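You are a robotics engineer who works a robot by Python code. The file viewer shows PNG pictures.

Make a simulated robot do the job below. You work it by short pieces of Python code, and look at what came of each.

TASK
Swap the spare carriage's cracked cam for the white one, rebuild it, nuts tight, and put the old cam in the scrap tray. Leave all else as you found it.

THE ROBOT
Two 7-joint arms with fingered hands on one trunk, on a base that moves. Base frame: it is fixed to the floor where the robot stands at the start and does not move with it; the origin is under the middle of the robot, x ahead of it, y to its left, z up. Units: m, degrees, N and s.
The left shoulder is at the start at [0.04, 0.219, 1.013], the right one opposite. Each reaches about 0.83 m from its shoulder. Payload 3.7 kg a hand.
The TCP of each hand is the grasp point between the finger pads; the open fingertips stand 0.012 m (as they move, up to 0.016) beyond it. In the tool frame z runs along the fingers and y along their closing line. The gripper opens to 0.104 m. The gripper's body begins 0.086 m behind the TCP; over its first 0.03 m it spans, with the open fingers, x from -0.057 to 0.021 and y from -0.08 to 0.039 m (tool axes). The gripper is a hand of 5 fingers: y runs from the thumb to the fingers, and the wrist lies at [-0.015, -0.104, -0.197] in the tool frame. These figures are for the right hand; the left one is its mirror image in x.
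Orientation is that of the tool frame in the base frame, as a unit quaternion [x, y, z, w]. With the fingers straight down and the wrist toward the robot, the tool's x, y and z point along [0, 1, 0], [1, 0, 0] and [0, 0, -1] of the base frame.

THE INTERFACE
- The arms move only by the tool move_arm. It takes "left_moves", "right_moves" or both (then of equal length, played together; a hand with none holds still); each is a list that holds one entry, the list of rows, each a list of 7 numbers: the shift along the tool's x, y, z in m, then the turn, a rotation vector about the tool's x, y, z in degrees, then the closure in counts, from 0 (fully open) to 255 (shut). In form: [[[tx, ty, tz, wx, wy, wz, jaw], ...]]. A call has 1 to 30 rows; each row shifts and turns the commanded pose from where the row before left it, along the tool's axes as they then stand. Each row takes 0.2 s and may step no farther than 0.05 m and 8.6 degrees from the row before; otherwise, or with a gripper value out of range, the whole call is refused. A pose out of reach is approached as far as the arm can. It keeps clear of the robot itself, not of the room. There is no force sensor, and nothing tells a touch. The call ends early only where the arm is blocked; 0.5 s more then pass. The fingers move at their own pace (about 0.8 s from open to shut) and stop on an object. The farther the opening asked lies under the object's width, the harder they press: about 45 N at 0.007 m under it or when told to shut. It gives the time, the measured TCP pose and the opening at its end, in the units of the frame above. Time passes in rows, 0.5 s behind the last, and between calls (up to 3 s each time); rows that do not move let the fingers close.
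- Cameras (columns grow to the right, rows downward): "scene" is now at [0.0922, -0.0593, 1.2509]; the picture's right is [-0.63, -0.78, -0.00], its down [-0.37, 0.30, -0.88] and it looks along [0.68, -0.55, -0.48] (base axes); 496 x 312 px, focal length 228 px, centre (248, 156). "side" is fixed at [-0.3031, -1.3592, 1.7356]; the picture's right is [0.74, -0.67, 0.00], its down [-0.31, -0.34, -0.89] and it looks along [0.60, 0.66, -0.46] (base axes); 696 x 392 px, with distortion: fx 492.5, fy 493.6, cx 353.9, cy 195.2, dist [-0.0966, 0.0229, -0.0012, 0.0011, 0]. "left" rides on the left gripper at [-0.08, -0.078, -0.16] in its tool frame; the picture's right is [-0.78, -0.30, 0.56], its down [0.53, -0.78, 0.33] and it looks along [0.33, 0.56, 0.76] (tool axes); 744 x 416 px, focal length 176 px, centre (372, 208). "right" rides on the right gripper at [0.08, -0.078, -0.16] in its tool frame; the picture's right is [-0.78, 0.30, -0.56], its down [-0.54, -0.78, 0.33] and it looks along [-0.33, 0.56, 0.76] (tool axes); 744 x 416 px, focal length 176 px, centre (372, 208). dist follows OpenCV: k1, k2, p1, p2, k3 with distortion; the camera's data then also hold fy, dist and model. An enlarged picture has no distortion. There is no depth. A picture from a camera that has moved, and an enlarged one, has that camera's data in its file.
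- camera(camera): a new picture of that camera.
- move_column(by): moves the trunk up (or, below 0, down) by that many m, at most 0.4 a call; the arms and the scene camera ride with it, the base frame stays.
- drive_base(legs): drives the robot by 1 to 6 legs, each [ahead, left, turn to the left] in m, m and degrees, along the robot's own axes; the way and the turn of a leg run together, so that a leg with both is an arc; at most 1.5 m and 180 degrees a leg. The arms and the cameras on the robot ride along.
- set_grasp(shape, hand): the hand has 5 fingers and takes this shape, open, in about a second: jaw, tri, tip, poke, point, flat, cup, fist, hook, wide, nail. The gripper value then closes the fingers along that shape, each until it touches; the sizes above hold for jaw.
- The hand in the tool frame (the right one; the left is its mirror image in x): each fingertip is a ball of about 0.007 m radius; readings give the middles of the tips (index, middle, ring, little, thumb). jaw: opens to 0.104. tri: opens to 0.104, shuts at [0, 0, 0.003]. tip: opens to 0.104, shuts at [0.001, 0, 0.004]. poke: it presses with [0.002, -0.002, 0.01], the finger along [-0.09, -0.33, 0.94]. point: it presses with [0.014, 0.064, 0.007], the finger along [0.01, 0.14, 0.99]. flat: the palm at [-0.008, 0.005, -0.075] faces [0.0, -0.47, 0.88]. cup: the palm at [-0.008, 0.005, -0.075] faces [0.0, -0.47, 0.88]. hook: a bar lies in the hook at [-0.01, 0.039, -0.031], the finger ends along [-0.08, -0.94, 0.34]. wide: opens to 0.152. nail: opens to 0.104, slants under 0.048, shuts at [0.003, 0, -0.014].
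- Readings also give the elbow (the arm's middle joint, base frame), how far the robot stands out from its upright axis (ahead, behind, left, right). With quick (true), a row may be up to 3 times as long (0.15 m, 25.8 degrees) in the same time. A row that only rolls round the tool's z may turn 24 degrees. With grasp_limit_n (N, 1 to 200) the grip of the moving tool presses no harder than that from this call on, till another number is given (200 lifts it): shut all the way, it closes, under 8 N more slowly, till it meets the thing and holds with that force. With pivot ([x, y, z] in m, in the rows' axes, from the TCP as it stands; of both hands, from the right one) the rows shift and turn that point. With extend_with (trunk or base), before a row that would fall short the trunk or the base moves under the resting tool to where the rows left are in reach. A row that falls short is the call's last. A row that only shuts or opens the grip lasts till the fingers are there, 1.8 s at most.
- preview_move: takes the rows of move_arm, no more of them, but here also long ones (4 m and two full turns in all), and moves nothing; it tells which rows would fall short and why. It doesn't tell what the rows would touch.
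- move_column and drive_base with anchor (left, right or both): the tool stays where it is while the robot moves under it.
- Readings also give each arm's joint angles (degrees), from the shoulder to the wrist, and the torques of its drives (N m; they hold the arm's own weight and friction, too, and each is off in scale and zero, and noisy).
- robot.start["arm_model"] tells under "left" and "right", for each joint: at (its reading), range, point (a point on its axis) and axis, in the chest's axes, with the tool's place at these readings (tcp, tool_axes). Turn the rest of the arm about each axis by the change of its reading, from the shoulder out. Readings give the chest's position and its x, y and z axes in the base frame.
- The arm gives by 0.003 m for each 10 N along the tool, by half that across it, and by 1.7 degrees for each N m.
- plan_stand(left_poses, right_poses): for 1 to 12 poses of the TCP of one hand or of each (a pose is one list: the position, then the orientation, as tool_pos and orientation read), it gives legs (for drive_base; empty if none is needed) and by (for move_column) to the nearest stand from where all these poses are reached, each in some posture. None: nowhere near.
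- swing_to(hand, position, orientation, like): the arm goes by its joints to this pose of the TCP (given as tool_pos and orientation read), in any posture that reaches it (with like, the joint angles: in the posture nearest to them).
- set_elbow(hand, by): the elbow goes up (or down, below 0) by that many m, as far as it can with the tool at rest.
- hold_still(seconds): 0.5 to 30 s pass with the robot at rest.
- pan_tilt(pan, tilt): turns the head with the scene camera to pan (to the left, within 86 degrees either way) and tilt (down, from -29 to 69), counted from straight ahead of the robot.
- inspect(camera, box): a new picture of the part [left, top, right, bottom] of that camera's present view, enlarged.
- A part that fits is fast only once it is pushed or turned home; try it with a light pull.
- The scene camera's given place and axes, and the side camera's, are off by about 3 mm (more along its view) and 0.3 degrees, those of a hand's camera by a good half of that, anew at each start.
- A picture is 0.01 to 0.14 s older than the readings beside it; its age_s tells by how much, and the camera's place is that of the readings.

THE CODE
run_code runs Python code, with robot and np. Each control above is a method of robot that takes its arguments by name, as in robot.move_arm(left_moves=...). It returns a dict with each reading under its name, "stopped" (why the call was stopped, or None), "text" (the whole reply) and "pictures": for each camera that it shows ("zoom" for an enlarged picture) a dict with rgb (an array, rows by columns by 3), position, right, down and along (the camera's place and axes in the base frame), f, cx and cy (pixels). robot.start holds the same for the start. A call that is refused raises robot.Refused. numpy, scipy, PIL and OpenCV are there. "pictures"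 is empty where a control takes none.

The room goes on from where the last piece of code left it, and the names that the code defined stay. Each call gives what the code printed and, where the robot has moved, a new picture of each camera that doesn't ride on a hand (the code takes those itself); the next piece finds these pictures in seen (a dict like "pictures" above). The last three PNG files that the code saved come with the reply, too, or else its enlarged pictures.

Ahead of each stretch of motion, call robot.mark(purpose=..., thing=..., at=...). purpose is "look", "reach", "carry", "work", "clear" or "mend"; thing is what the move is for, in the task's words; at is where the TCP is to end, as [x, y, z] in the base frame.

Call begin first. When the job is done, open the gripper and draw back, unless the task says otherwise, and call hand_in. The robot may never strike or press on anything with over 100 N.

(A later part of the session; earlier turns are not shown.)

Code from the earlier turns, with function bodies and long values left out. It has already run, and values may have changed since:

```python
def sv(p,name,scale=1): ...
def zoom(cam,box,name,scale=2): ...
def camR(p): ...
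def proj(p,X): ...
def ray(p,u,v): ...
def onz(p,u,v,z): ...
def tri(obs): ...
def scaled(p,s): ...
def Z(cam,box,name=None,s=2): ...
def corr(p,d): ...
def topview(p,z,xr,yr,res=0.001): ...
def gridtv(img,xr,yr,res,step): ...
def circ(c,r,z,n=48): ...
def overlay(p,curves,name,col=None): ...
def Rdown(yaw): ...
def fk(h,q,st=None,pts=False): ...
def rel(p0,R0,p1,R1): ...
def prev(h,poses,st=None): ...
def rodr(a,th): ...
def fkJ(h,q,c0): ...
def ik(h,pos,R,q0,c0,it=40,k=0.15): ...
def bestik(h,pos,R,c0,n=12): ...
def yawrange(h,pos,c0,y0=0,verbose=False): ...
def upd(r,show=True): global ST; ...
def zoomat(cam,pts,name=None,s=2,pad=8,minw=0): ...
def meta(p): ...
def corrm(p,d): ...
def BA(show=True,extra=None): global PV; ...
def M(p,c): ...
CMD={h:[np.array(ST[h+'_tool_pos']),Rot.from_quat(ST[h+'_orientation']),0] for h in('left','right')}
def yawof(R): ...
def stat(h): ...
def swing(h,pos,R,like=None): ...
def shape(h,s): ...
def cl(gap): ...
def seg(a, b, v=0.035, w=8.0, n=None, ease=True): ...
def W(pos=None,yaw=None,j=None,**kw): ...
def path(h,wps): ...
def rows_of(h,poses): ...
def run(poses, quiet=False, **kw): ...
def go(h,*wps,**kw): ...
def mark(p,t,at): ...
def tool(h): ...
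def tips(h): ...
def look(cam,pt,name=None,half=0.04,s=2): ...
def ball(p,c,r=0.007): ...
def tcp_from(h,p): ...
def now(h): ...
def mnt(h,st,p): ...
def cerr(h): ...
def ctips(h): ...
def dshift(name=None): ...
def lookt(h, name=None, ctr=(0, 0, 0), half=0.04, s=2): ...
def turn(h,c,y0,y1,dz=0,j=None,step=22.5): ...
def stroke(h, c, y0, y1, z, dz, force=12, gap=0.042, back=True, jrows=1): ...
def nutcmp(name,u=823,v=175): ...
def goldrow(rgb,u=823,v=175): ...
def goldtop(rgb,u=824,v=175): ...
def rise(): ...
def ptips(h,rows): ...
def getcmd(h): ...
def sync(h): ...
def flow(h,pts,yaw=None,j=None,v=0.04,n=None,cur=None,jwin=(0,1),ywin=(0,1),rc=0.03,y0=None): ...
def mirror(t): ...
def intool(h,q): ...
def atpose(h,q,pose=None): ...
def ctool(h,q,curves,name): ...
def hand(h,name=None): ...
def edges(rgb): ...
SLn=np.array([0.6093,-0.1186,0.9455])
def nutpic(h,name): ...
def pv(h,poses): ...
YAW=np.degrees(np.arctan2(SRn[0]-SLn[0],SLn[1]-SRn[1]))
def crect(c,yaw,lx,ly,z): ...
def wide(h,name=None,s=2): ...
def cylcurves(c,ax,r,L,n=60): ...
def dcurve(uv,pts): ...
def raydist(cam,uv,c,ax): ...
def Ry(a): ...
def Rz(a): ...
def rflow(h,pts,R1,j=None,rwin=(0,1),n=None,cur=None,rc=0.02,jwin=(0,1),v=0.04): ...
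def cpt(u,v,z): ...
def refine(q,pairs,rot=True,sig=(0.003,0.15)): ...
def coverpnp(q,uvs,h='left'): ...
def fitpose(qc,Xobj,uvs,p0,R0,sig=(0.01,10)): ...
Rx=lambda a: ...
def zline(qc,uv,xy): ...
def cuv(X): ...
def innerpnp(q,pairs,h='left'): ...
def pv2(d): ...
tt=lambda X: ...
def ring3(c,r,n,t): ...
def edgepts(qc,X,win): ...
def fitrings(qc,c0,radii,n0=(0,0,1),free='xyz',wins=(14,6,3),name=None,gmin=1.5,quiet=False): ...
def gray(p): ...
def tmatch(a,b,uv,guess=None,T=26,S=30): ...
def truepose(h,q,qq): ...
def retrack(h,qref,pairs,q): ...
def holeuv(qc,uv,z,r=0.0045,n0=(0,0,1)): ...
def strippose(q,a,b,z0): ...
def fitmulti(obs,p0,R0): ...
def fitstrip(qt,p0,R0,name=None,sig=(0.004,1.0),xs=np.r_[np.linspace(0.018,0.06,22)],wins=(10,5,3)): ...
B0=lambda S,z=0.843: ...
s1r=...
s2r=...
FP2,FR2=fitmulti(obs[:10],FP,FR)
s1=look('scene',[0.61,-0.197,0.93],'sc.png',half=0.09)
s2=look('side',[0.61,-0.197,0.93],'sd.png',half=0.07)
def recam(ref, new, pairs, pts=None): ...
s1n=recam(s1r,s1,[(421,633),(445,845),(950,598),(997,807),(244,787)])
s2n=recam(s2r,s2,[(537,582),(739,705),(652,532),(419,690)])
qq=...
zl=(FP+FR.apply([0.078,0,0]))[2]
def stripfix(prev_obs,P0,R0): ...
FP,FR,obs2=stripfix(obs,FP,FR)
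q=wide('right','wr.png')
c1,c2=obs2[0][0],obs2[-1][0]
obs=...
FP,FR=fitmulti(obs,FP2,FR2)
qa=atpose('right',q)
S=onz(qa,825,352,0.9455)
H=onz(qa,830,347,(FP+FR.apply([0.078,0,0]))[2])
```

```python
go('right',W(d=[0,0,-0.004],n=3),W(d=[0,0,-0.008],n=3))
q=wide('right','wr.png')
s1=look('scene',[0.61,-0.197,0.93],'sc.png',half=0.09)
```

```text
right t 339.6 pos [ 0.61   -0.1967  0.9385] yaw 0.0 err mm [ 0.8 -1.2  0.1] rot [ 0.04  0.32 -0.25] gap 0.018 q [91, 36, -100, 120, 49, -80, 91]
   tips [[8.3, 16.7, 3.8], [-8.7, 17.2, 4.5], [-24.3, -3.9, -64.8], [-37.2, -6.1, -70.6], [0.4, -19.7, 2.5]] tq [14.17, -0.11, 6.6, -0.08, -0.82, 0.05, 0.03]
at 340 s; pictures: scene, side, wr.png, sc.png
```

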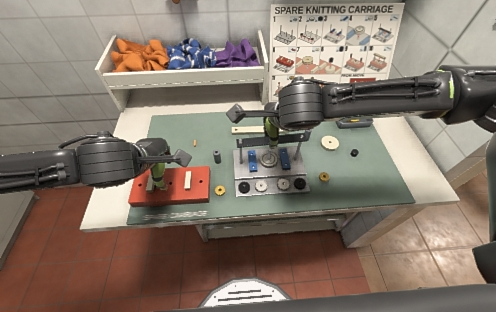

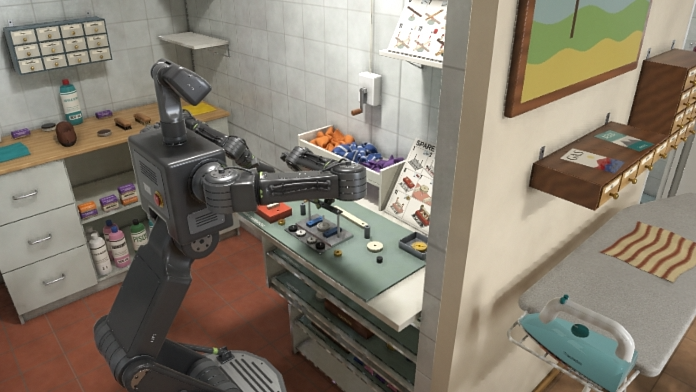

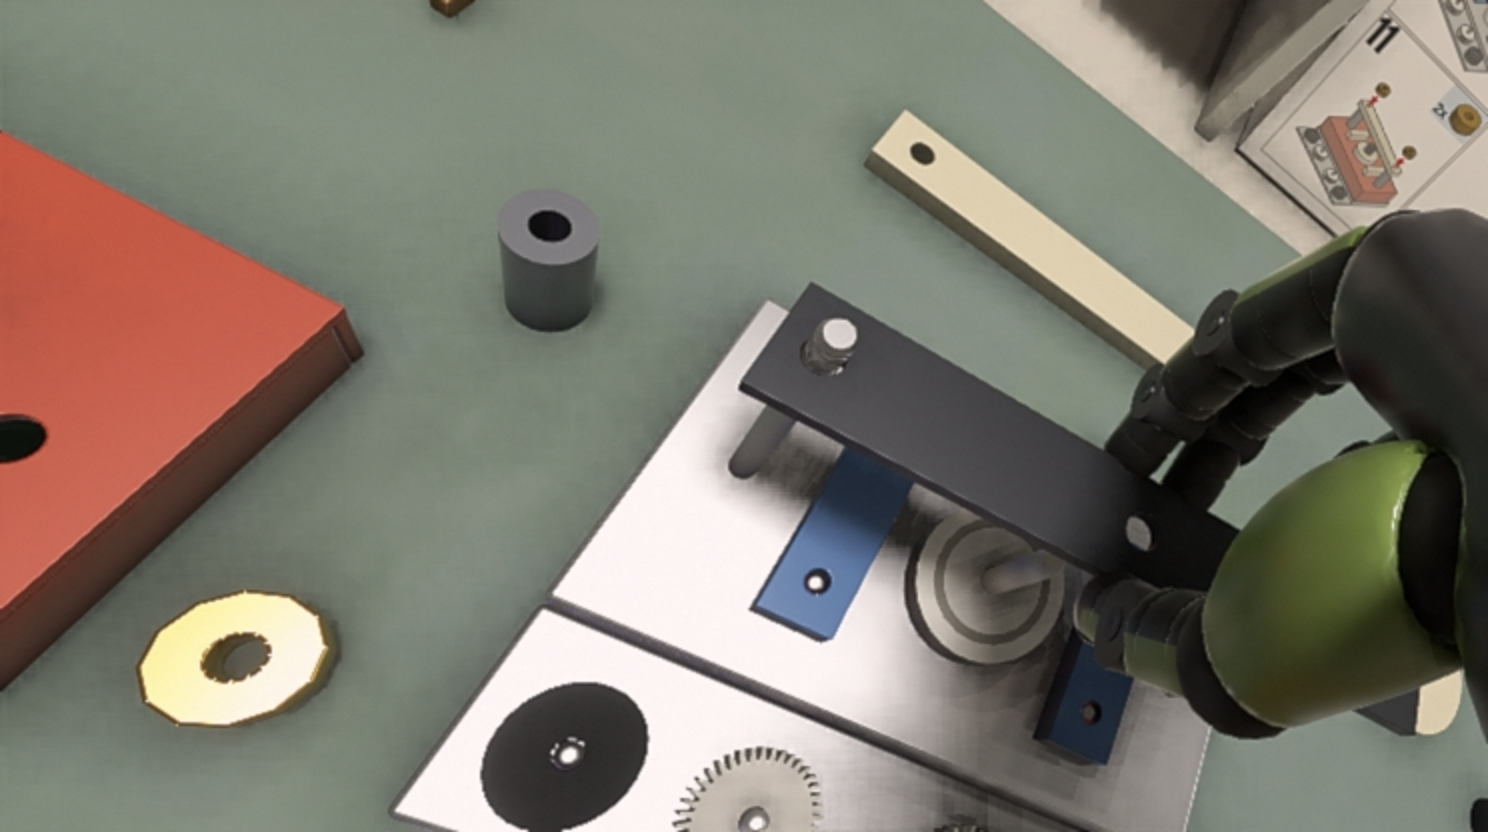

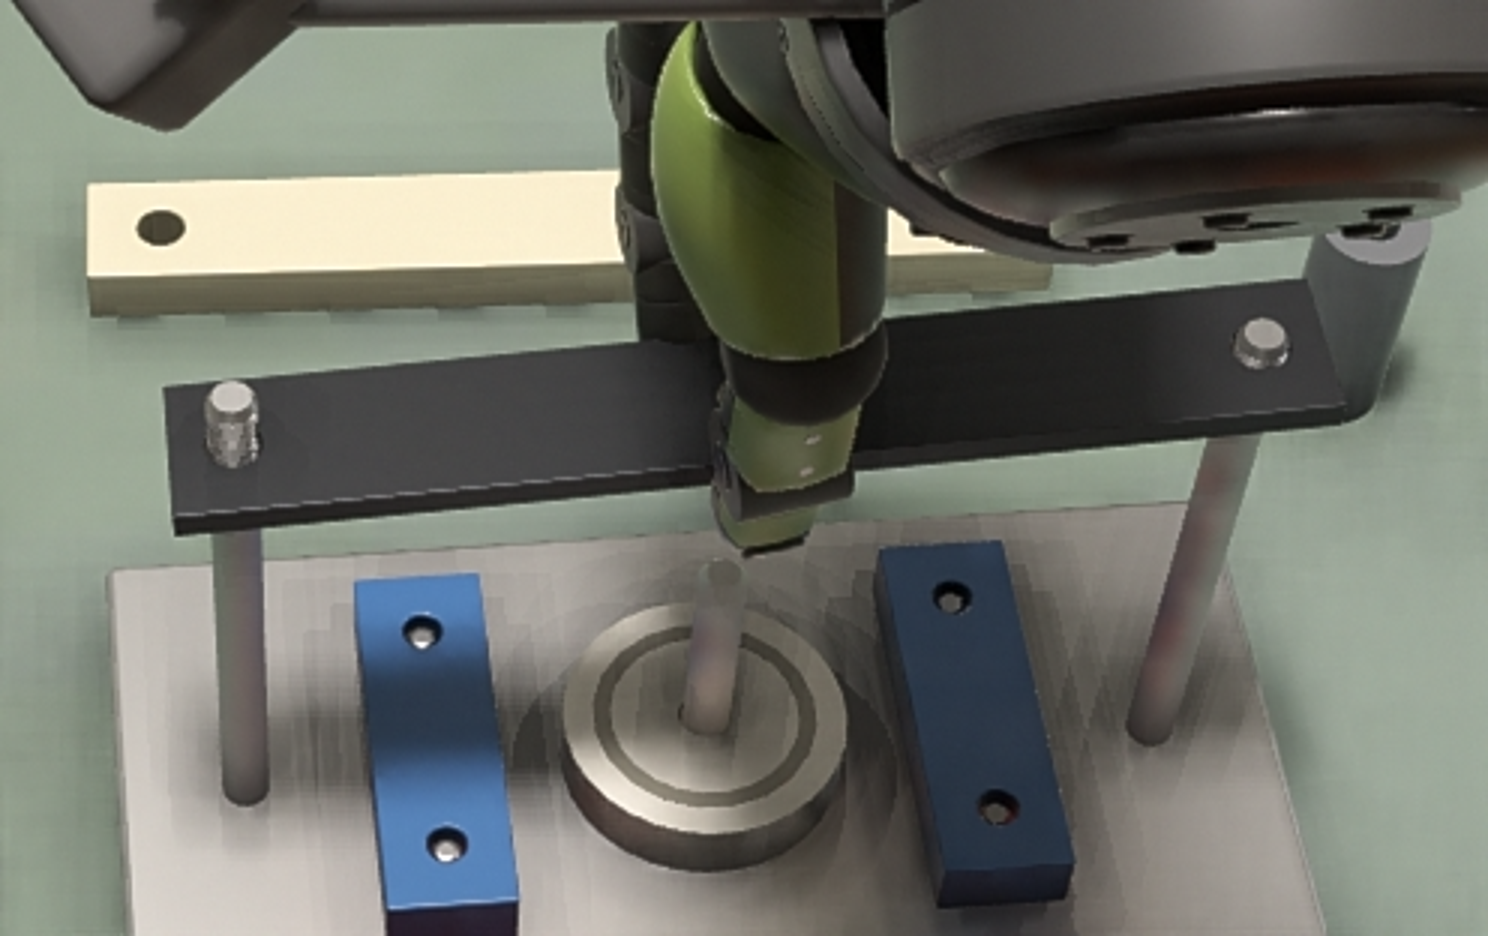

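```python
mark('work','black strip onto the studs',[0.609,-0.195,0.867])
go('right',W(d=[0,0.0003,-0.008],yaw=Rx(2.6)*CMD['right'][1],n=2),W(d=[0,0,-0.028],n=4))
q=wide('right','wr.png')
s1=look('scene',[0.61,-0.197,0.90],'sc.png',half=0.09)
```

```text
right t 341.3 pos [ 0.6085 -0.1961  0.9038] yaw 0.2 err mm [-0.7 -0.9  1.4] rot [-0.21  0.09 -0.09] gap 0.0113 q [87, 37, -102, 120, 43, -76, 93]
   tips [[8.0, 4.9, 0.9], [-9.3, 5.4, 0.4], [-24.3, -3.9, -64.8], [-37.2, -6.1, -70.6], [0.0, -4.9, 0.3]] tq [13.45, -0.04, 6.09, -0.72, -1.49, 0.08, 0.21]
at 341 s; pictures: scene, side, wr.png, sc.png
```

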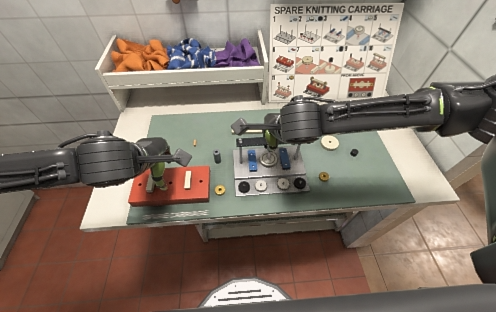

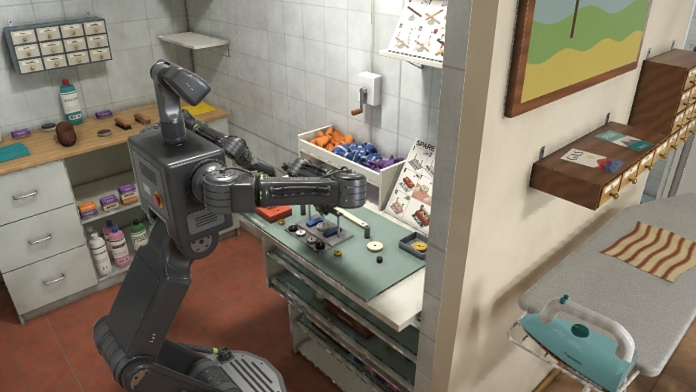

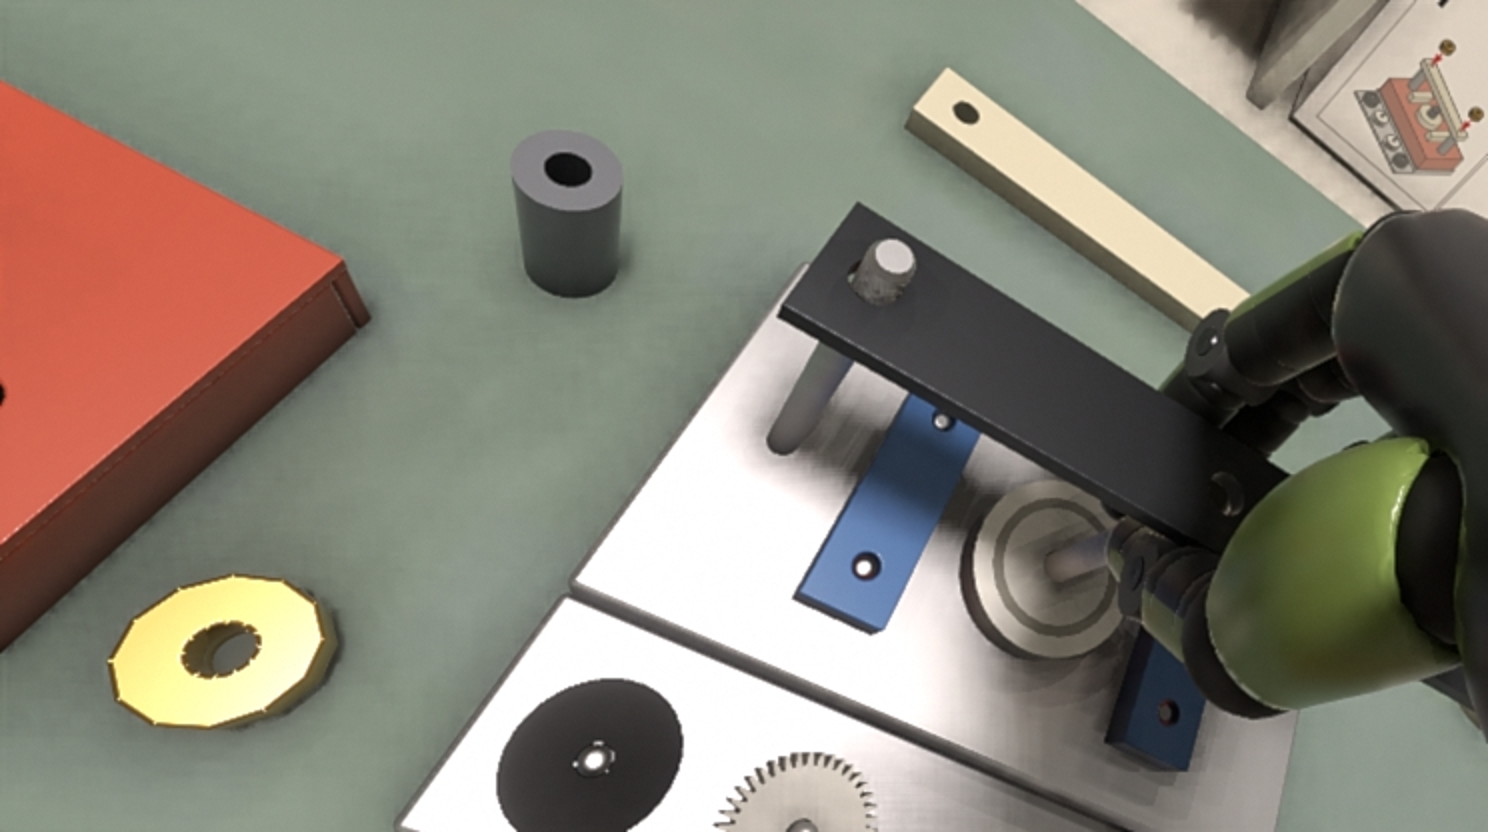

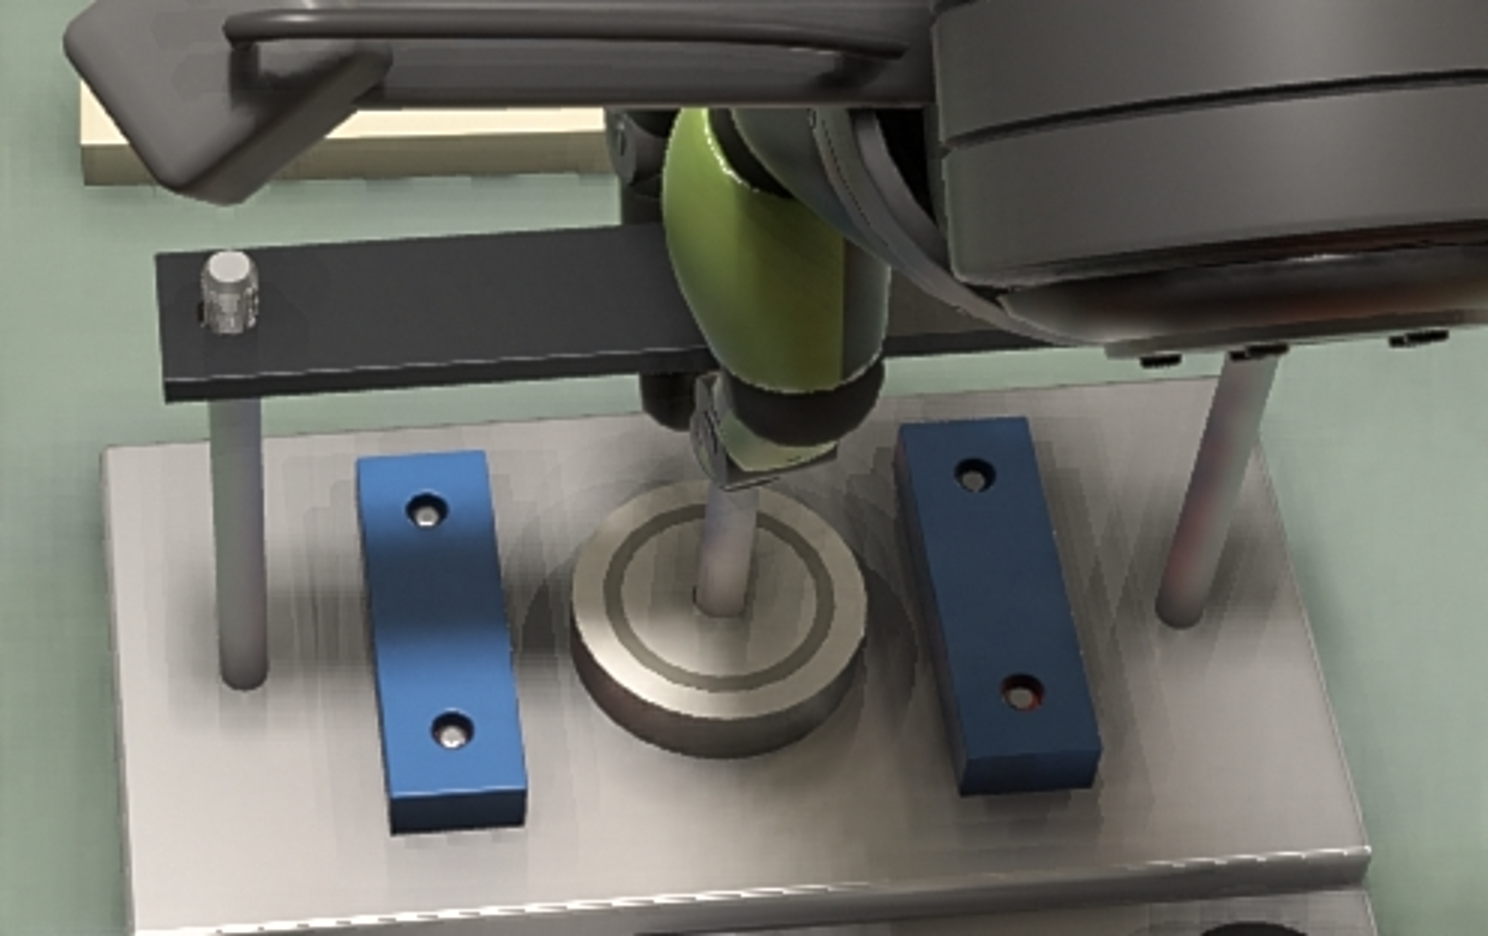

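```python
mark('mend','black strip',[0.609,-0.195,0.903])
go('right',W(j=cl(0.015),yaw=0.2,n=2))
q=wide('right','wr.png')
s1=look('scene',[0.61,-0.197,0.90],'sc.png',half=0.09)
s2=look('side',[0.61,-0.197,0.92],'sd.png',half=0.07)
```

```text
right t 342.2 pos [ 0.6083 -0.1938  0.9024] yaw 0.2 err mm [-0.9  1.4  0. ] rot [ 0.   -0.16  0.04] gap 0.0126 q [87, 36, -103, 119, 43, -78, 93]
   tips [[7.1, 8.3, 2.0], [-9.1, 8.3, 0.9], [-24.3, -3.9, -64.8], [-37.2, -6.1, -70.6], [-0.4, -9.6, 1.4]] tq [13.61, 0.68, 6.48, 0.49, -1.05, -0.07, 0.1]
at 342 s; pictures: scene, side, wr.png, sc.png, sd.png
```

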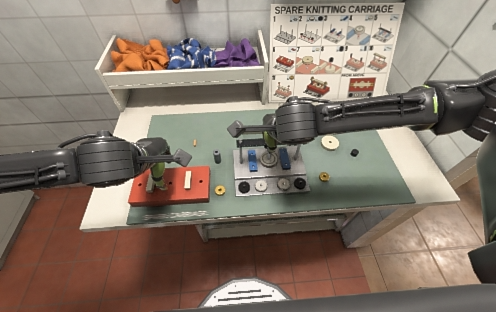

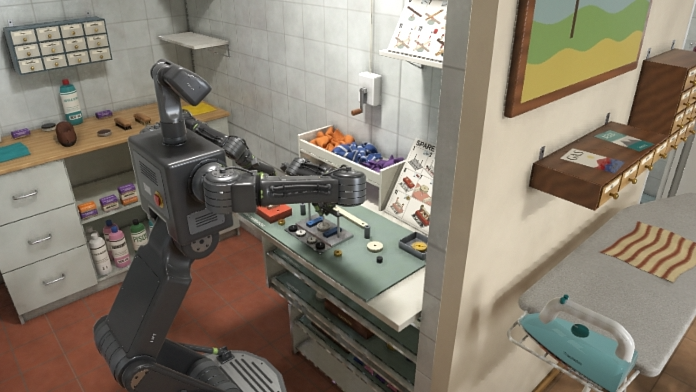

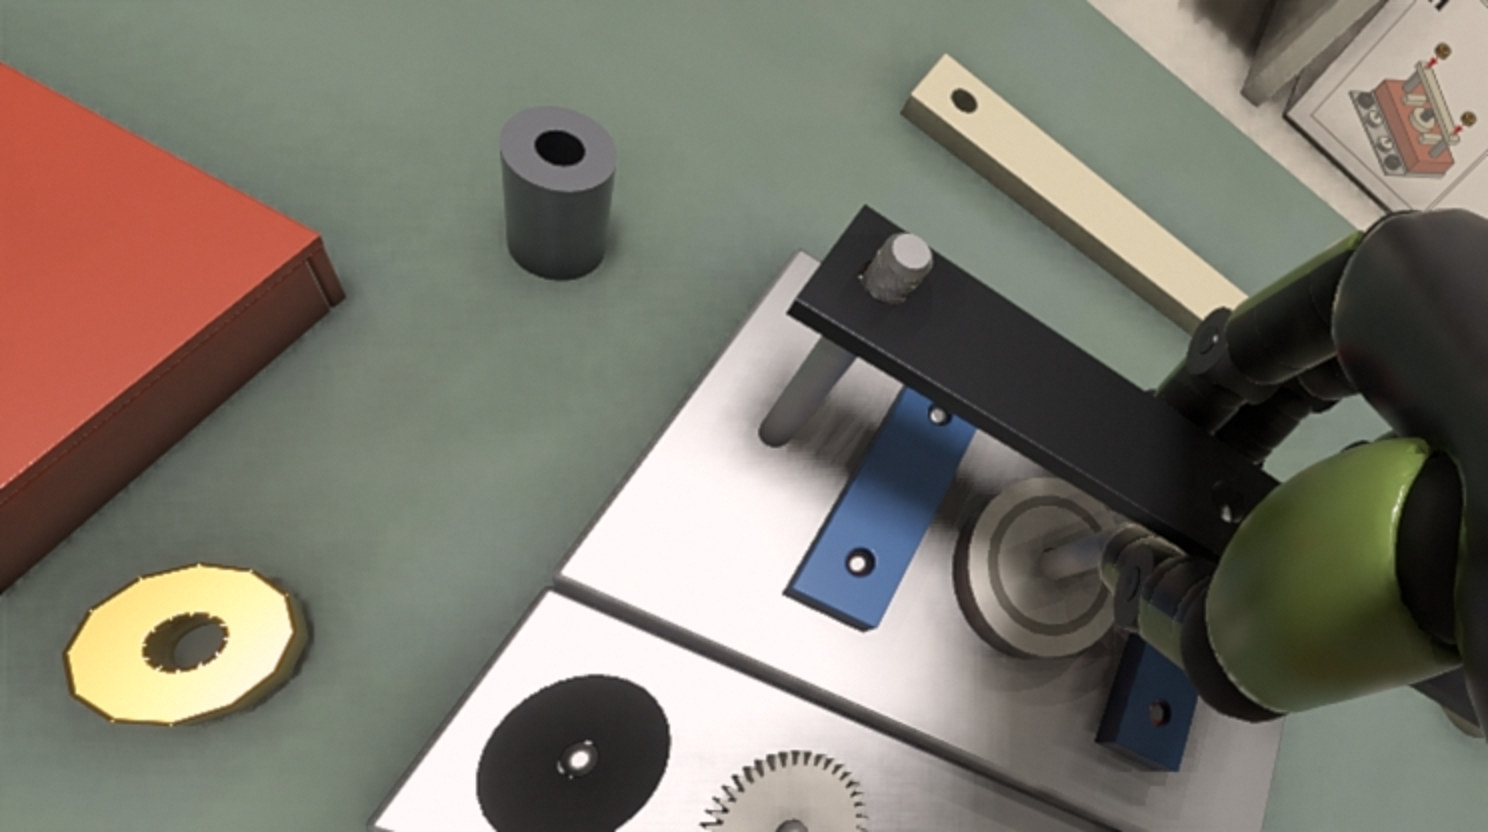

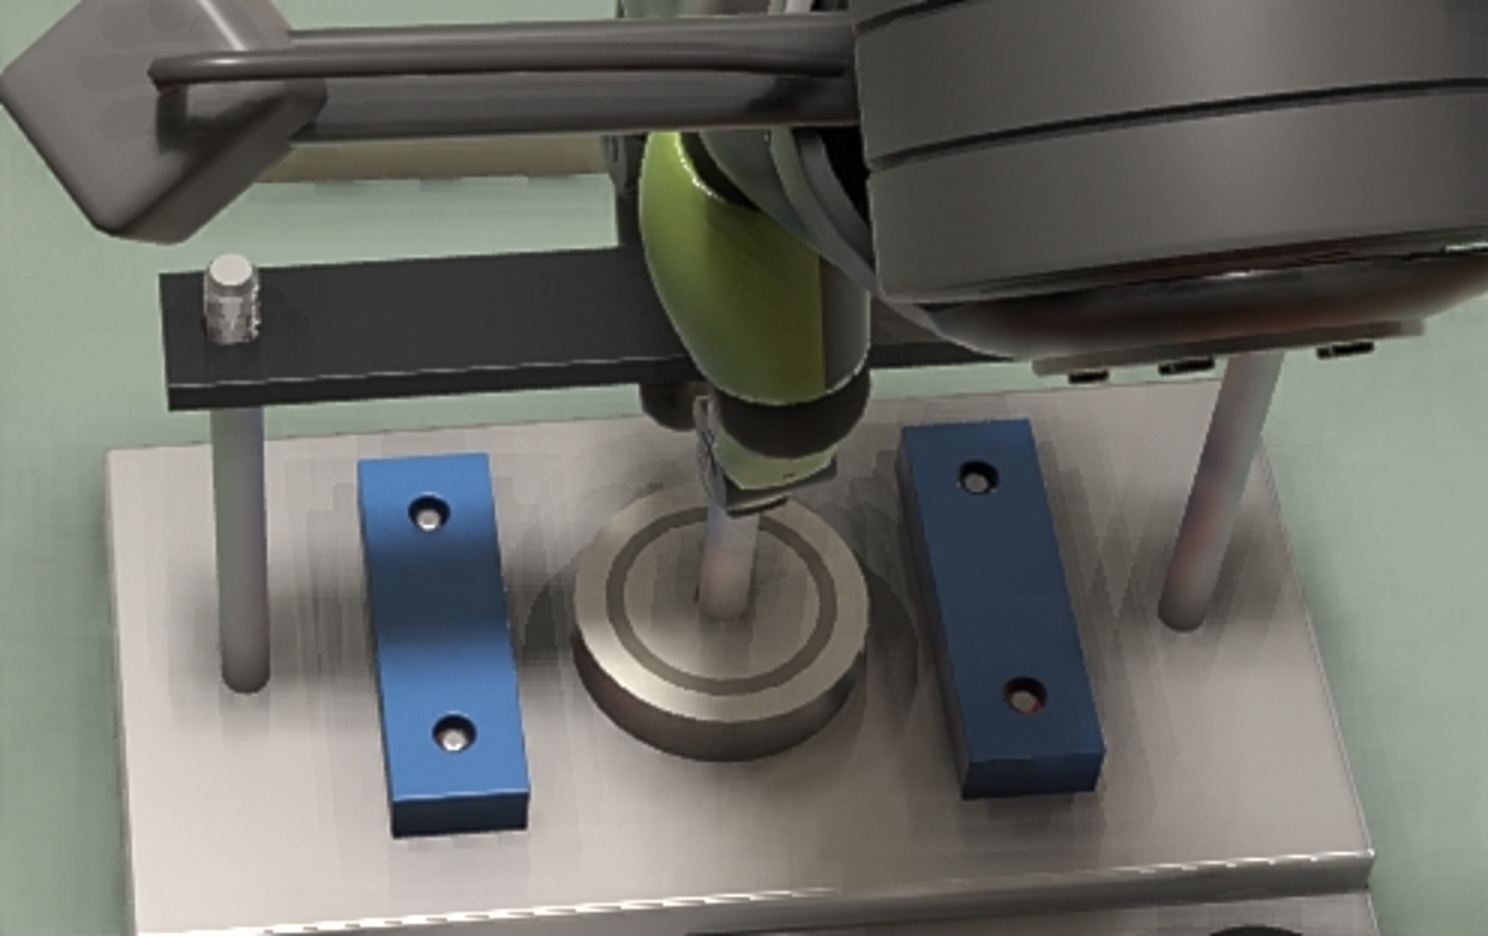

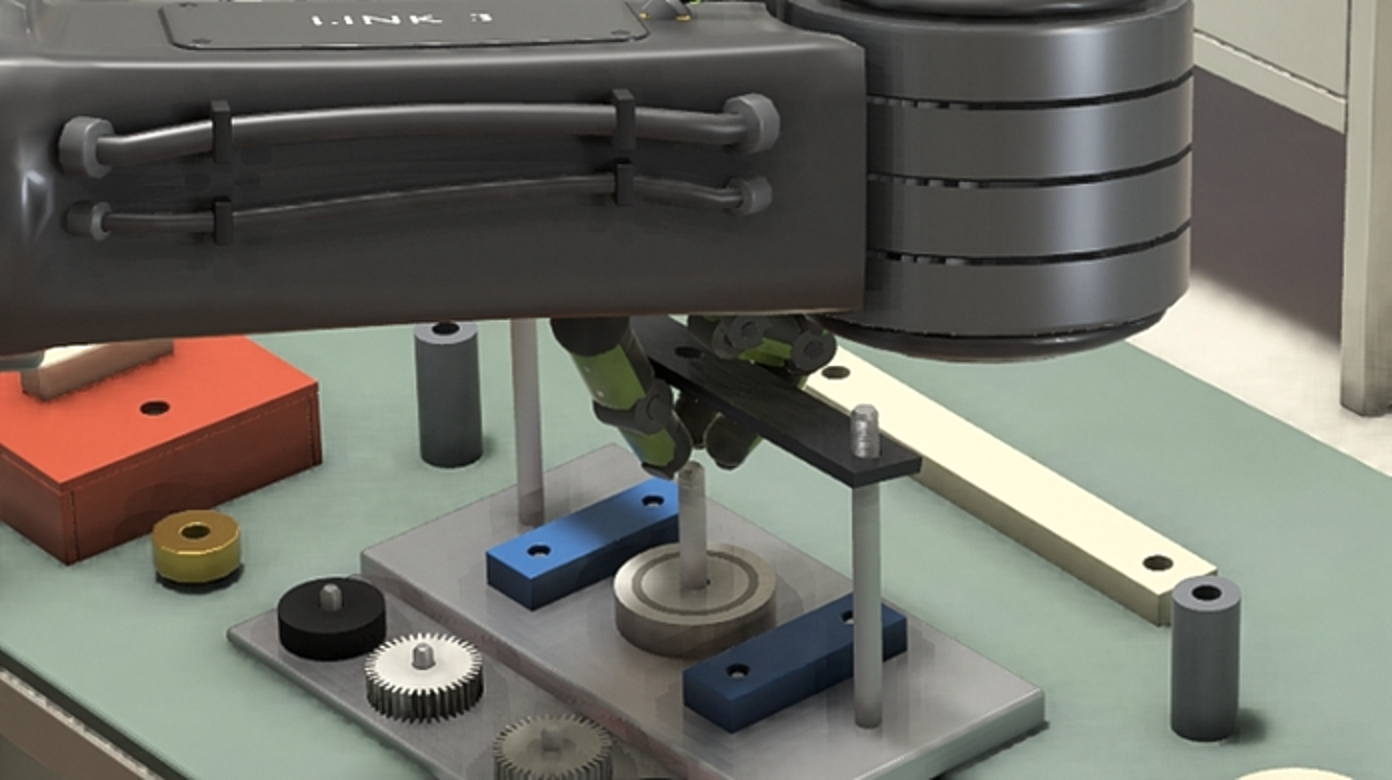

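```python
import inspect as _insp
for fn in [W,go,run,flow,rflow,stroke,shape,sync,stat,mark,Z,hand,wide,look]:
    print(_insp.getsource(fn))
print(CMD)
q1=look('scene',[0.61,-0.197,0.92],'a1',half=0.11)
q2=look('side',[0.61,-0.197,0.92],'a2',half=0.11)
q3=wide('right','a3')
```

```text
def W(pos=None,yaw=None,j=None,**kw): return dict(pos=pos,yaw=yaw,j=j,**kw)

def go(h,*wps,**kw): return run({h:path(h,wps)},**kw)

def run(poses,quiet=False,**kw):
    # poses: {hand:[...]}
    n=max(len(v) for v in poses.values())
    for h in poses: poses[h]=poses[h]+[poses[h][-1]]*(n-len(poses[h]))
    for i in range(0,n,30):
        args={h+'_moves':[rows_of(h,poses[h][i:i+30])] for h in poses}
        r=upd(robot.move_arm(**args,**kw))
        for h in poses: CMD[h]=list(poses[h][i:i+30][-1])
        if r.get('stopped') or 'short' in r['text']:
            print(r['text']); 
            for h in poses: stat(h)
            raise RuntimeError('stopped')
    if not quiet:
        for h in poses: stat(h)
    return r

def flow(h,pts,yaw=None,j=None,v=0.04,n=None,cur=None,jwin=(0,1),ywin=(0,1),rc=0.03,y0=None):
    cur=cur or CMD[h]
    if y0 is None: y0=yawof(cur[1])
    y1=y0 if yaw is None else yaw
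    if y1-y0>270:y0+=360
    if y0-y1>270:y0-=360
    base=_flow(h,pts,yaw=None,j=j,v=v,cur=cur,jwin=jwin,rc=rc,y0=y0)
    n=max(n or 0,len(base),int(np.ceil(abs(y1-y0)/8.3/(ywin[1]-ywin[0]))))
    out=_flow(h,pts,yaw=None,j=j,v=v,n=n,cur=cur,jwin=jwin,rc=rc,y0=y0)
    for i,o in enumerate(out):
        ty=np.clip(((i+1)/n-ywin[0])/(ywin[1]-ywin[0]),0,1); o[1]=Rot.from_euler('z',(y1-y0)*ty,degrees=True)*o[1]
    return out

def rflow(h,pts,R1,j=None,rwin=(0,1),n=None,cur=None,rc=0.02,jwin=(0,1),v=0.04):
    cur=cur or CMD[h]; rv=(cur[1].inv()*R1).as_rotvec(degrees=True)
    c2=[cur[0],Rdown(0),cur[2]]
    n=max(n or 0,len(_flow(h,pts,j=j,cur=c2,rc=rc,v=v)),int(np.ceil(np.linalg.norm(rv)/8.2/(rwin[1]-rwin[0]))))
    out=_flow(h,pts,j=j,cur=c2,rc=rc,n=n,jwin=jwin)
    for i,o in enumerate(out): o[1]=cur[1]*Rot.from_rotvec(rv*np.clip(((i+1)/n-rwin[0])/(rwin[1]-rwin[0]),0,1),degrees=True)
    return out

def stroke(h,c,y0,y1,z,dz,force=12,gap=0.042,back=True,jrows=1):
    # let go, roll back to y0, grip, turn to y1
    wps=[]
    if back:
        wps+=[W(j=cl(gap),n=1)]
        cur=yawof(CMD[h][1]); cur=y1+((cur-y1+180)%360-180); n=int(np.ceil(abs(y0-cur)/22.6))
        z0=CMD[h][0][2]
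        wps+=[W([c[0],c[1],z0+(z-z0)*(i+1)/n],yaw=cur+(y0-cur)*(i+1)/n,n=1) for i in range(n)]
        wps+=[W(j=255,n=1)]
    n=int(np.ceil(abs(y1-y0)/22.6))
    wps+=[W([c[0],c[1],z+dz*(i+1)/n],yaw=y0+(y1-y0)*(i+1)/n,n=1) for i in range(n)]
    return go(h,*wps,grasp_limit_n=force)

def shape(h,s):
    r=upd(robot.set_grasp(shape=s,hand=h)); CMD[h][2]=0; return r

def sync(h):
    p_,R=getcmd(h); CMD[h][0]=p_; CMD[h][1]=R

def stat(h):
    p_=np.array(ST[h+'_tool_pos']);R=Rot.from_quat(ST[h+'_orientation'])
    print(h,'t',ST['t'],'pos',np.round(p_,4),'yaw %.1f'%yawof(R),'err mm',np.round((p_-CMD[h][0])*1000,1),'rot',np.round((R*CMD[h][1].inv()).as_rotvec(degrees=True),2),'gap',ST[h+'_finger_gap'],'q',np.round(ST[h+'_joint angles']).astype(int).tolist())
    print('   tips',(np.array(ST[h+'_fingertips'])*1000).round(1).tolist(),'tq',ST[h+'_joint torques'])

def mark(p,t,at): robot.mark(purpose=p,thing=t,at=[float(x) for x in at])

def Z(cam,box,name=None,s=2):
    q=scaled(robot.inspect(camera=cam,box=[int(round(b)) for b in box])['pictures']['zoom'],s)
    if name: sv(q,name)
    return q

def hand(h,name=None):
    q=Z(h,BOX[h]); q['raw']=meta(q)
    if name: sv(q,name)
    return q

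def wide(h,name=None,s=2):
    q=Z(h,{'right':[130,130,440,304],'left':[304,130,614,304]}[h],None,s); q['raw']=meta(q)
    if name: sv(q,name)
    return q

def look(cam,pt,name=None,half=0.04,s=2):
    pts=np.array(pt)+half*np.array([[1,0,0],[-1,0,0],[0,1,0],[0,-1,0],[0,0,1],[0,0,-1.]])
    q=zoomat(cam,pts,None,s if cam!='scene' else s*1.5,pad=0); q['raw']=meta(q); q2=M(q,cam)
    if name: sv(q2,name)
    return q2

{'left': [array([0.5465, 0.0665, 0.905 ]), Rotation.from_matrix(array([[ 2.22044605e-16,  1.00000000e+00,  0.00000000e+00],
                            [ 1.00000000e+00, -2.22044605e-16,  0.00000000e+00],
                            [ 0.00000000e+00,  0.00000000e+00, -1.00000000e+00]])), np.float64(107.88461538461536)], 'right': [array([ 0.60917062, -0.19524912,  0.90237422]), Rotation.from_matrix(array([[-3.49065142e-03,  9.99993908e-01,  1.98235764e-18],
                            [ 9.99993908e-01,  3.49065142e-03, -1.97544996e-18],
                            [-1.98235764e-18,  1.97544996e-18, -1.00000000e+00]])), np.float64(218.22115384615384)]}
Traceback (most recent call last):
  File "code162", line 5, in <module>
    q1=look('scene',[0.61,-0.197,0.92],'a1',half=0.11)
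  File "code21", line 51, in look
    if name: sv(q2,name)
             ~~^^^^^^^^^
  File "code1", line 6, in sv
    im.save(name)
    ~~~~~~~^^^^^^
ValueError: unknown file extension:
at 342 s; pictures: 768_zoom.png
```

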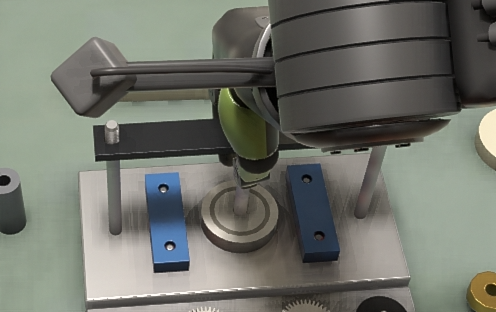

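```python
q1=look('scene',[0.61,-0.197,0.92],'a1.png',half=0.11)
q2=look('side',[0.61,-0.197,0.92],'a2.png',half=0.11)
q3=wide('right','a3.png')
stat('right')
```

```text
right t 342.2 pos [ 0.6083 -0.1938  0.9024] yaw 0.2 err mm [-0.9  1.4  0. ] rot [ 0.   -0.16  0.04] gap 0.0126 q [87, 36, -103, 119, 43, -78, 93]
   tips [[7.1, 8.3, 2.0], [-9.1, 8.3, 0.9], [-24.3, -3.9, -64.8], [-37.2, -6.1, -70.6], [-0.4, -9.6, 1.4]] tq [13.61, 0.68, 6.48, 0.49, -1.05, -0.07, 0.1]
at 342 s; pictures: a1.png, a2.png, a3.png
```

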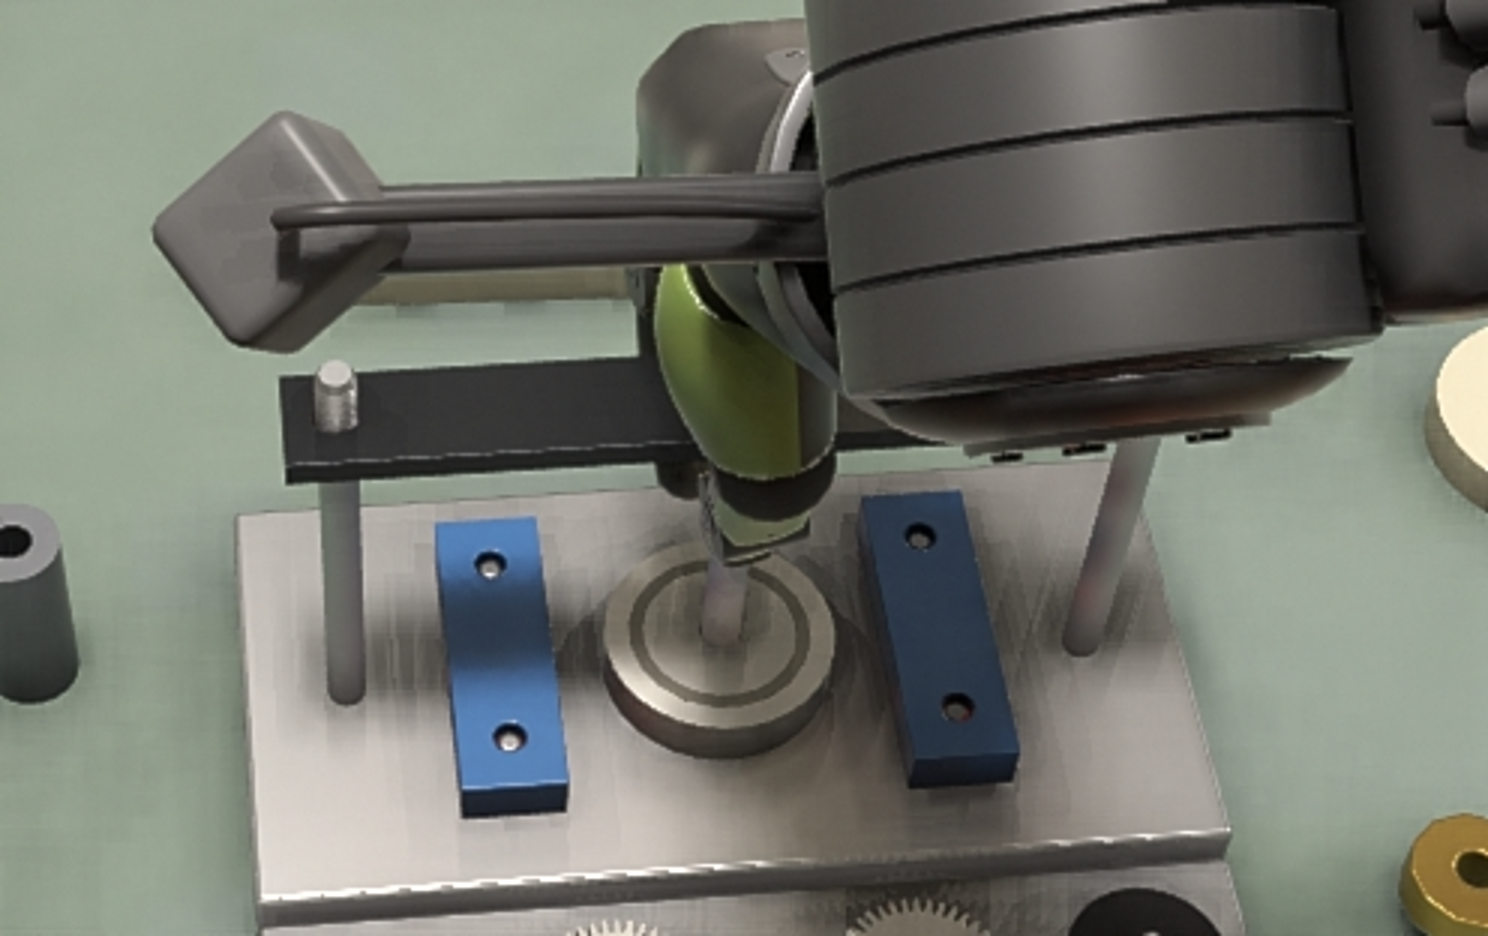

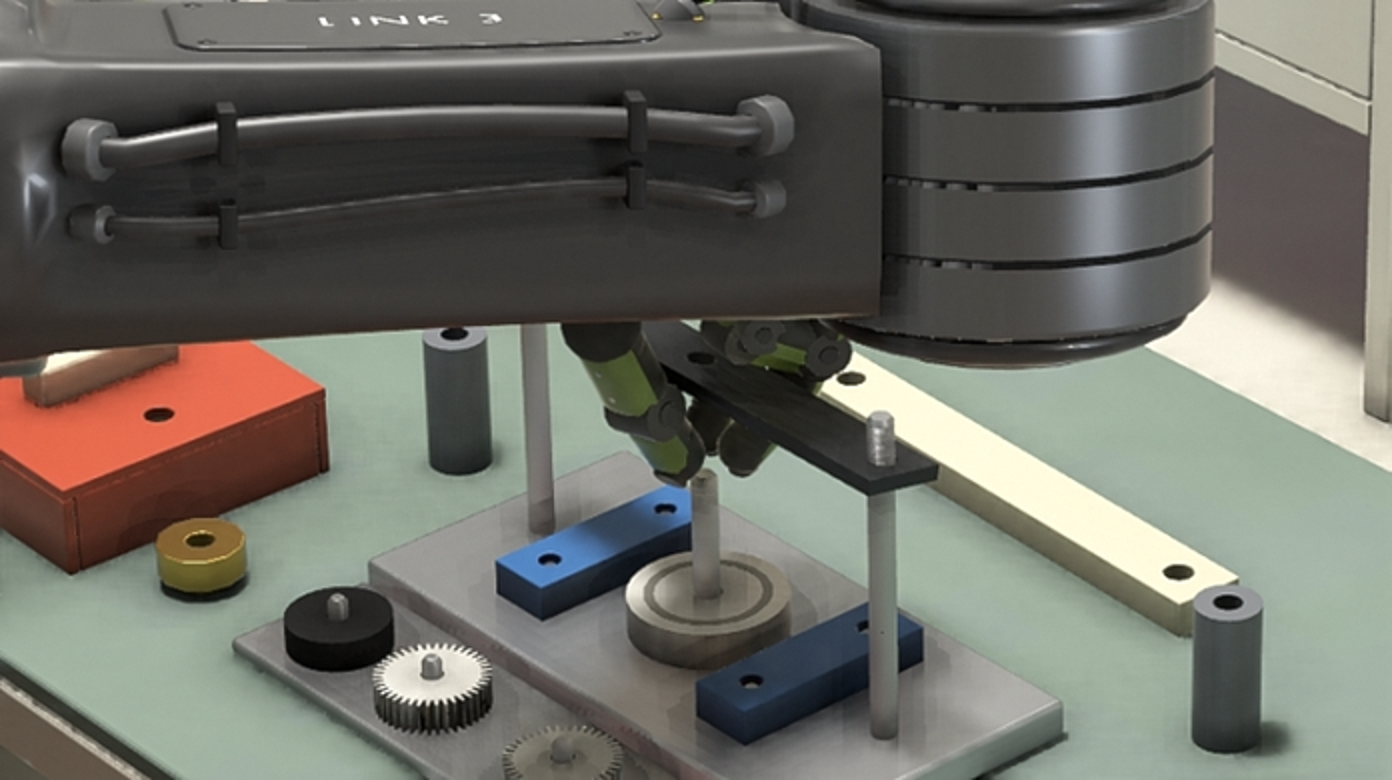

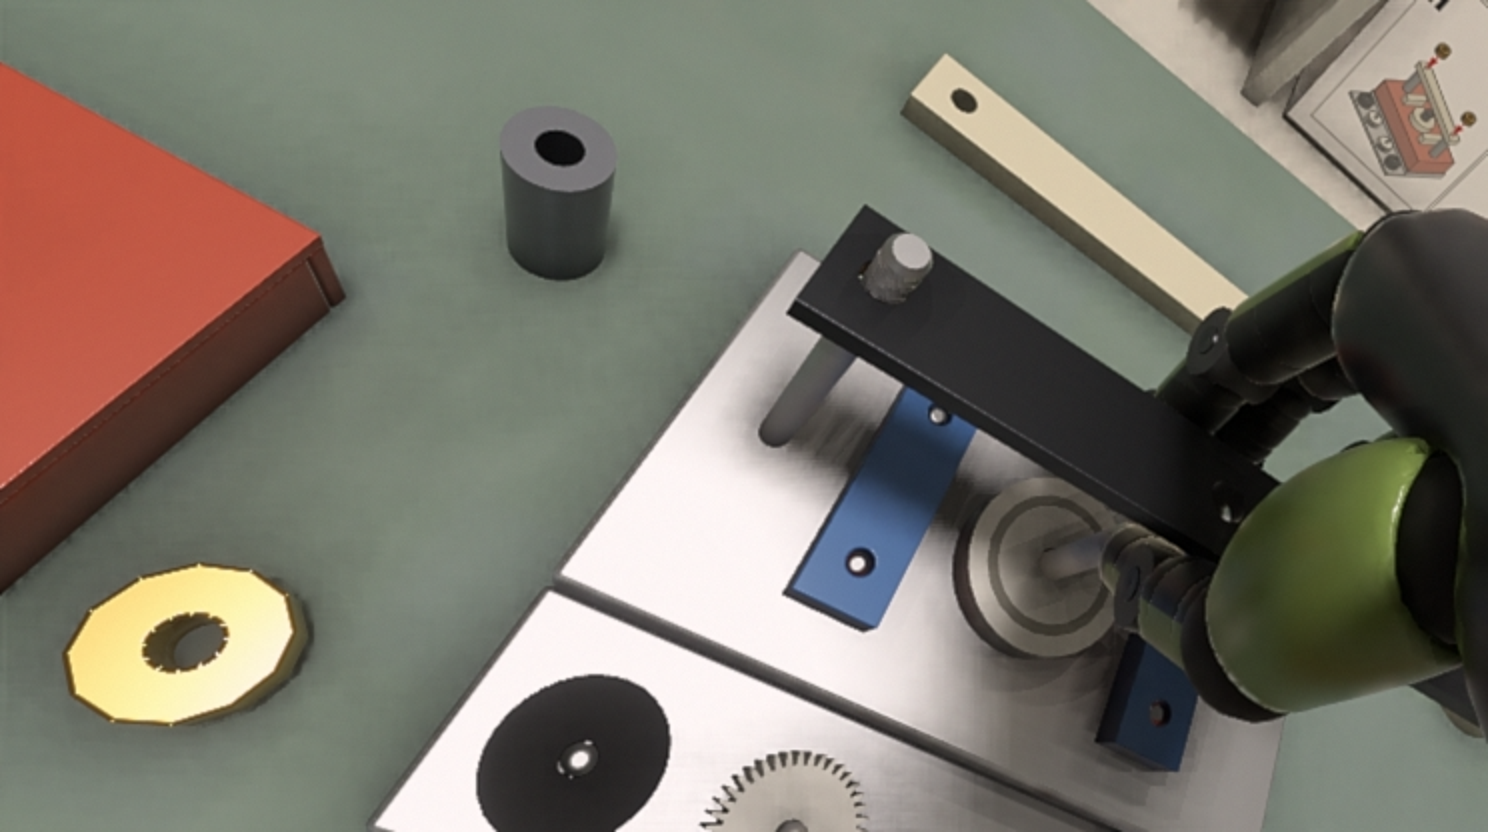

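```python
mark('mend','black strip',[0.6092,-0.1952,0.9024])
go('right',W(j=cl(0.042),n=2))
q1=look('scene',[0.61,-0.197,0.92],'a1.png',half=0.11)
q2=look('side',[0.61,-0.197,0.92],'a2.png',half=0.11)
q3=wide('right','a3.png')
```

```text
right t 343.5 pos [ 0.6101 -0.1957  0.9025] yaw 0.2 err mm [ 0.9 -0.5  0.1] rot [ 0.    0.   -0.04] gap 0.0406 q [87, 36, -102, 119, 43, -78, 93]
   tips [[8.7, 28.1, 3.7], [-8.6, 28.5, 4.7], [-24.6, -7.0, -54.6], [-36.4, -7.6, -62.8], [0.2, -28.9, 3.0]] tq [13.45, 0.18, 5.99, 0.51, -0.77, -0.06, 0.05]
at 344 s; pictures: scene, side, a1.png, a2.png, a3.png
```

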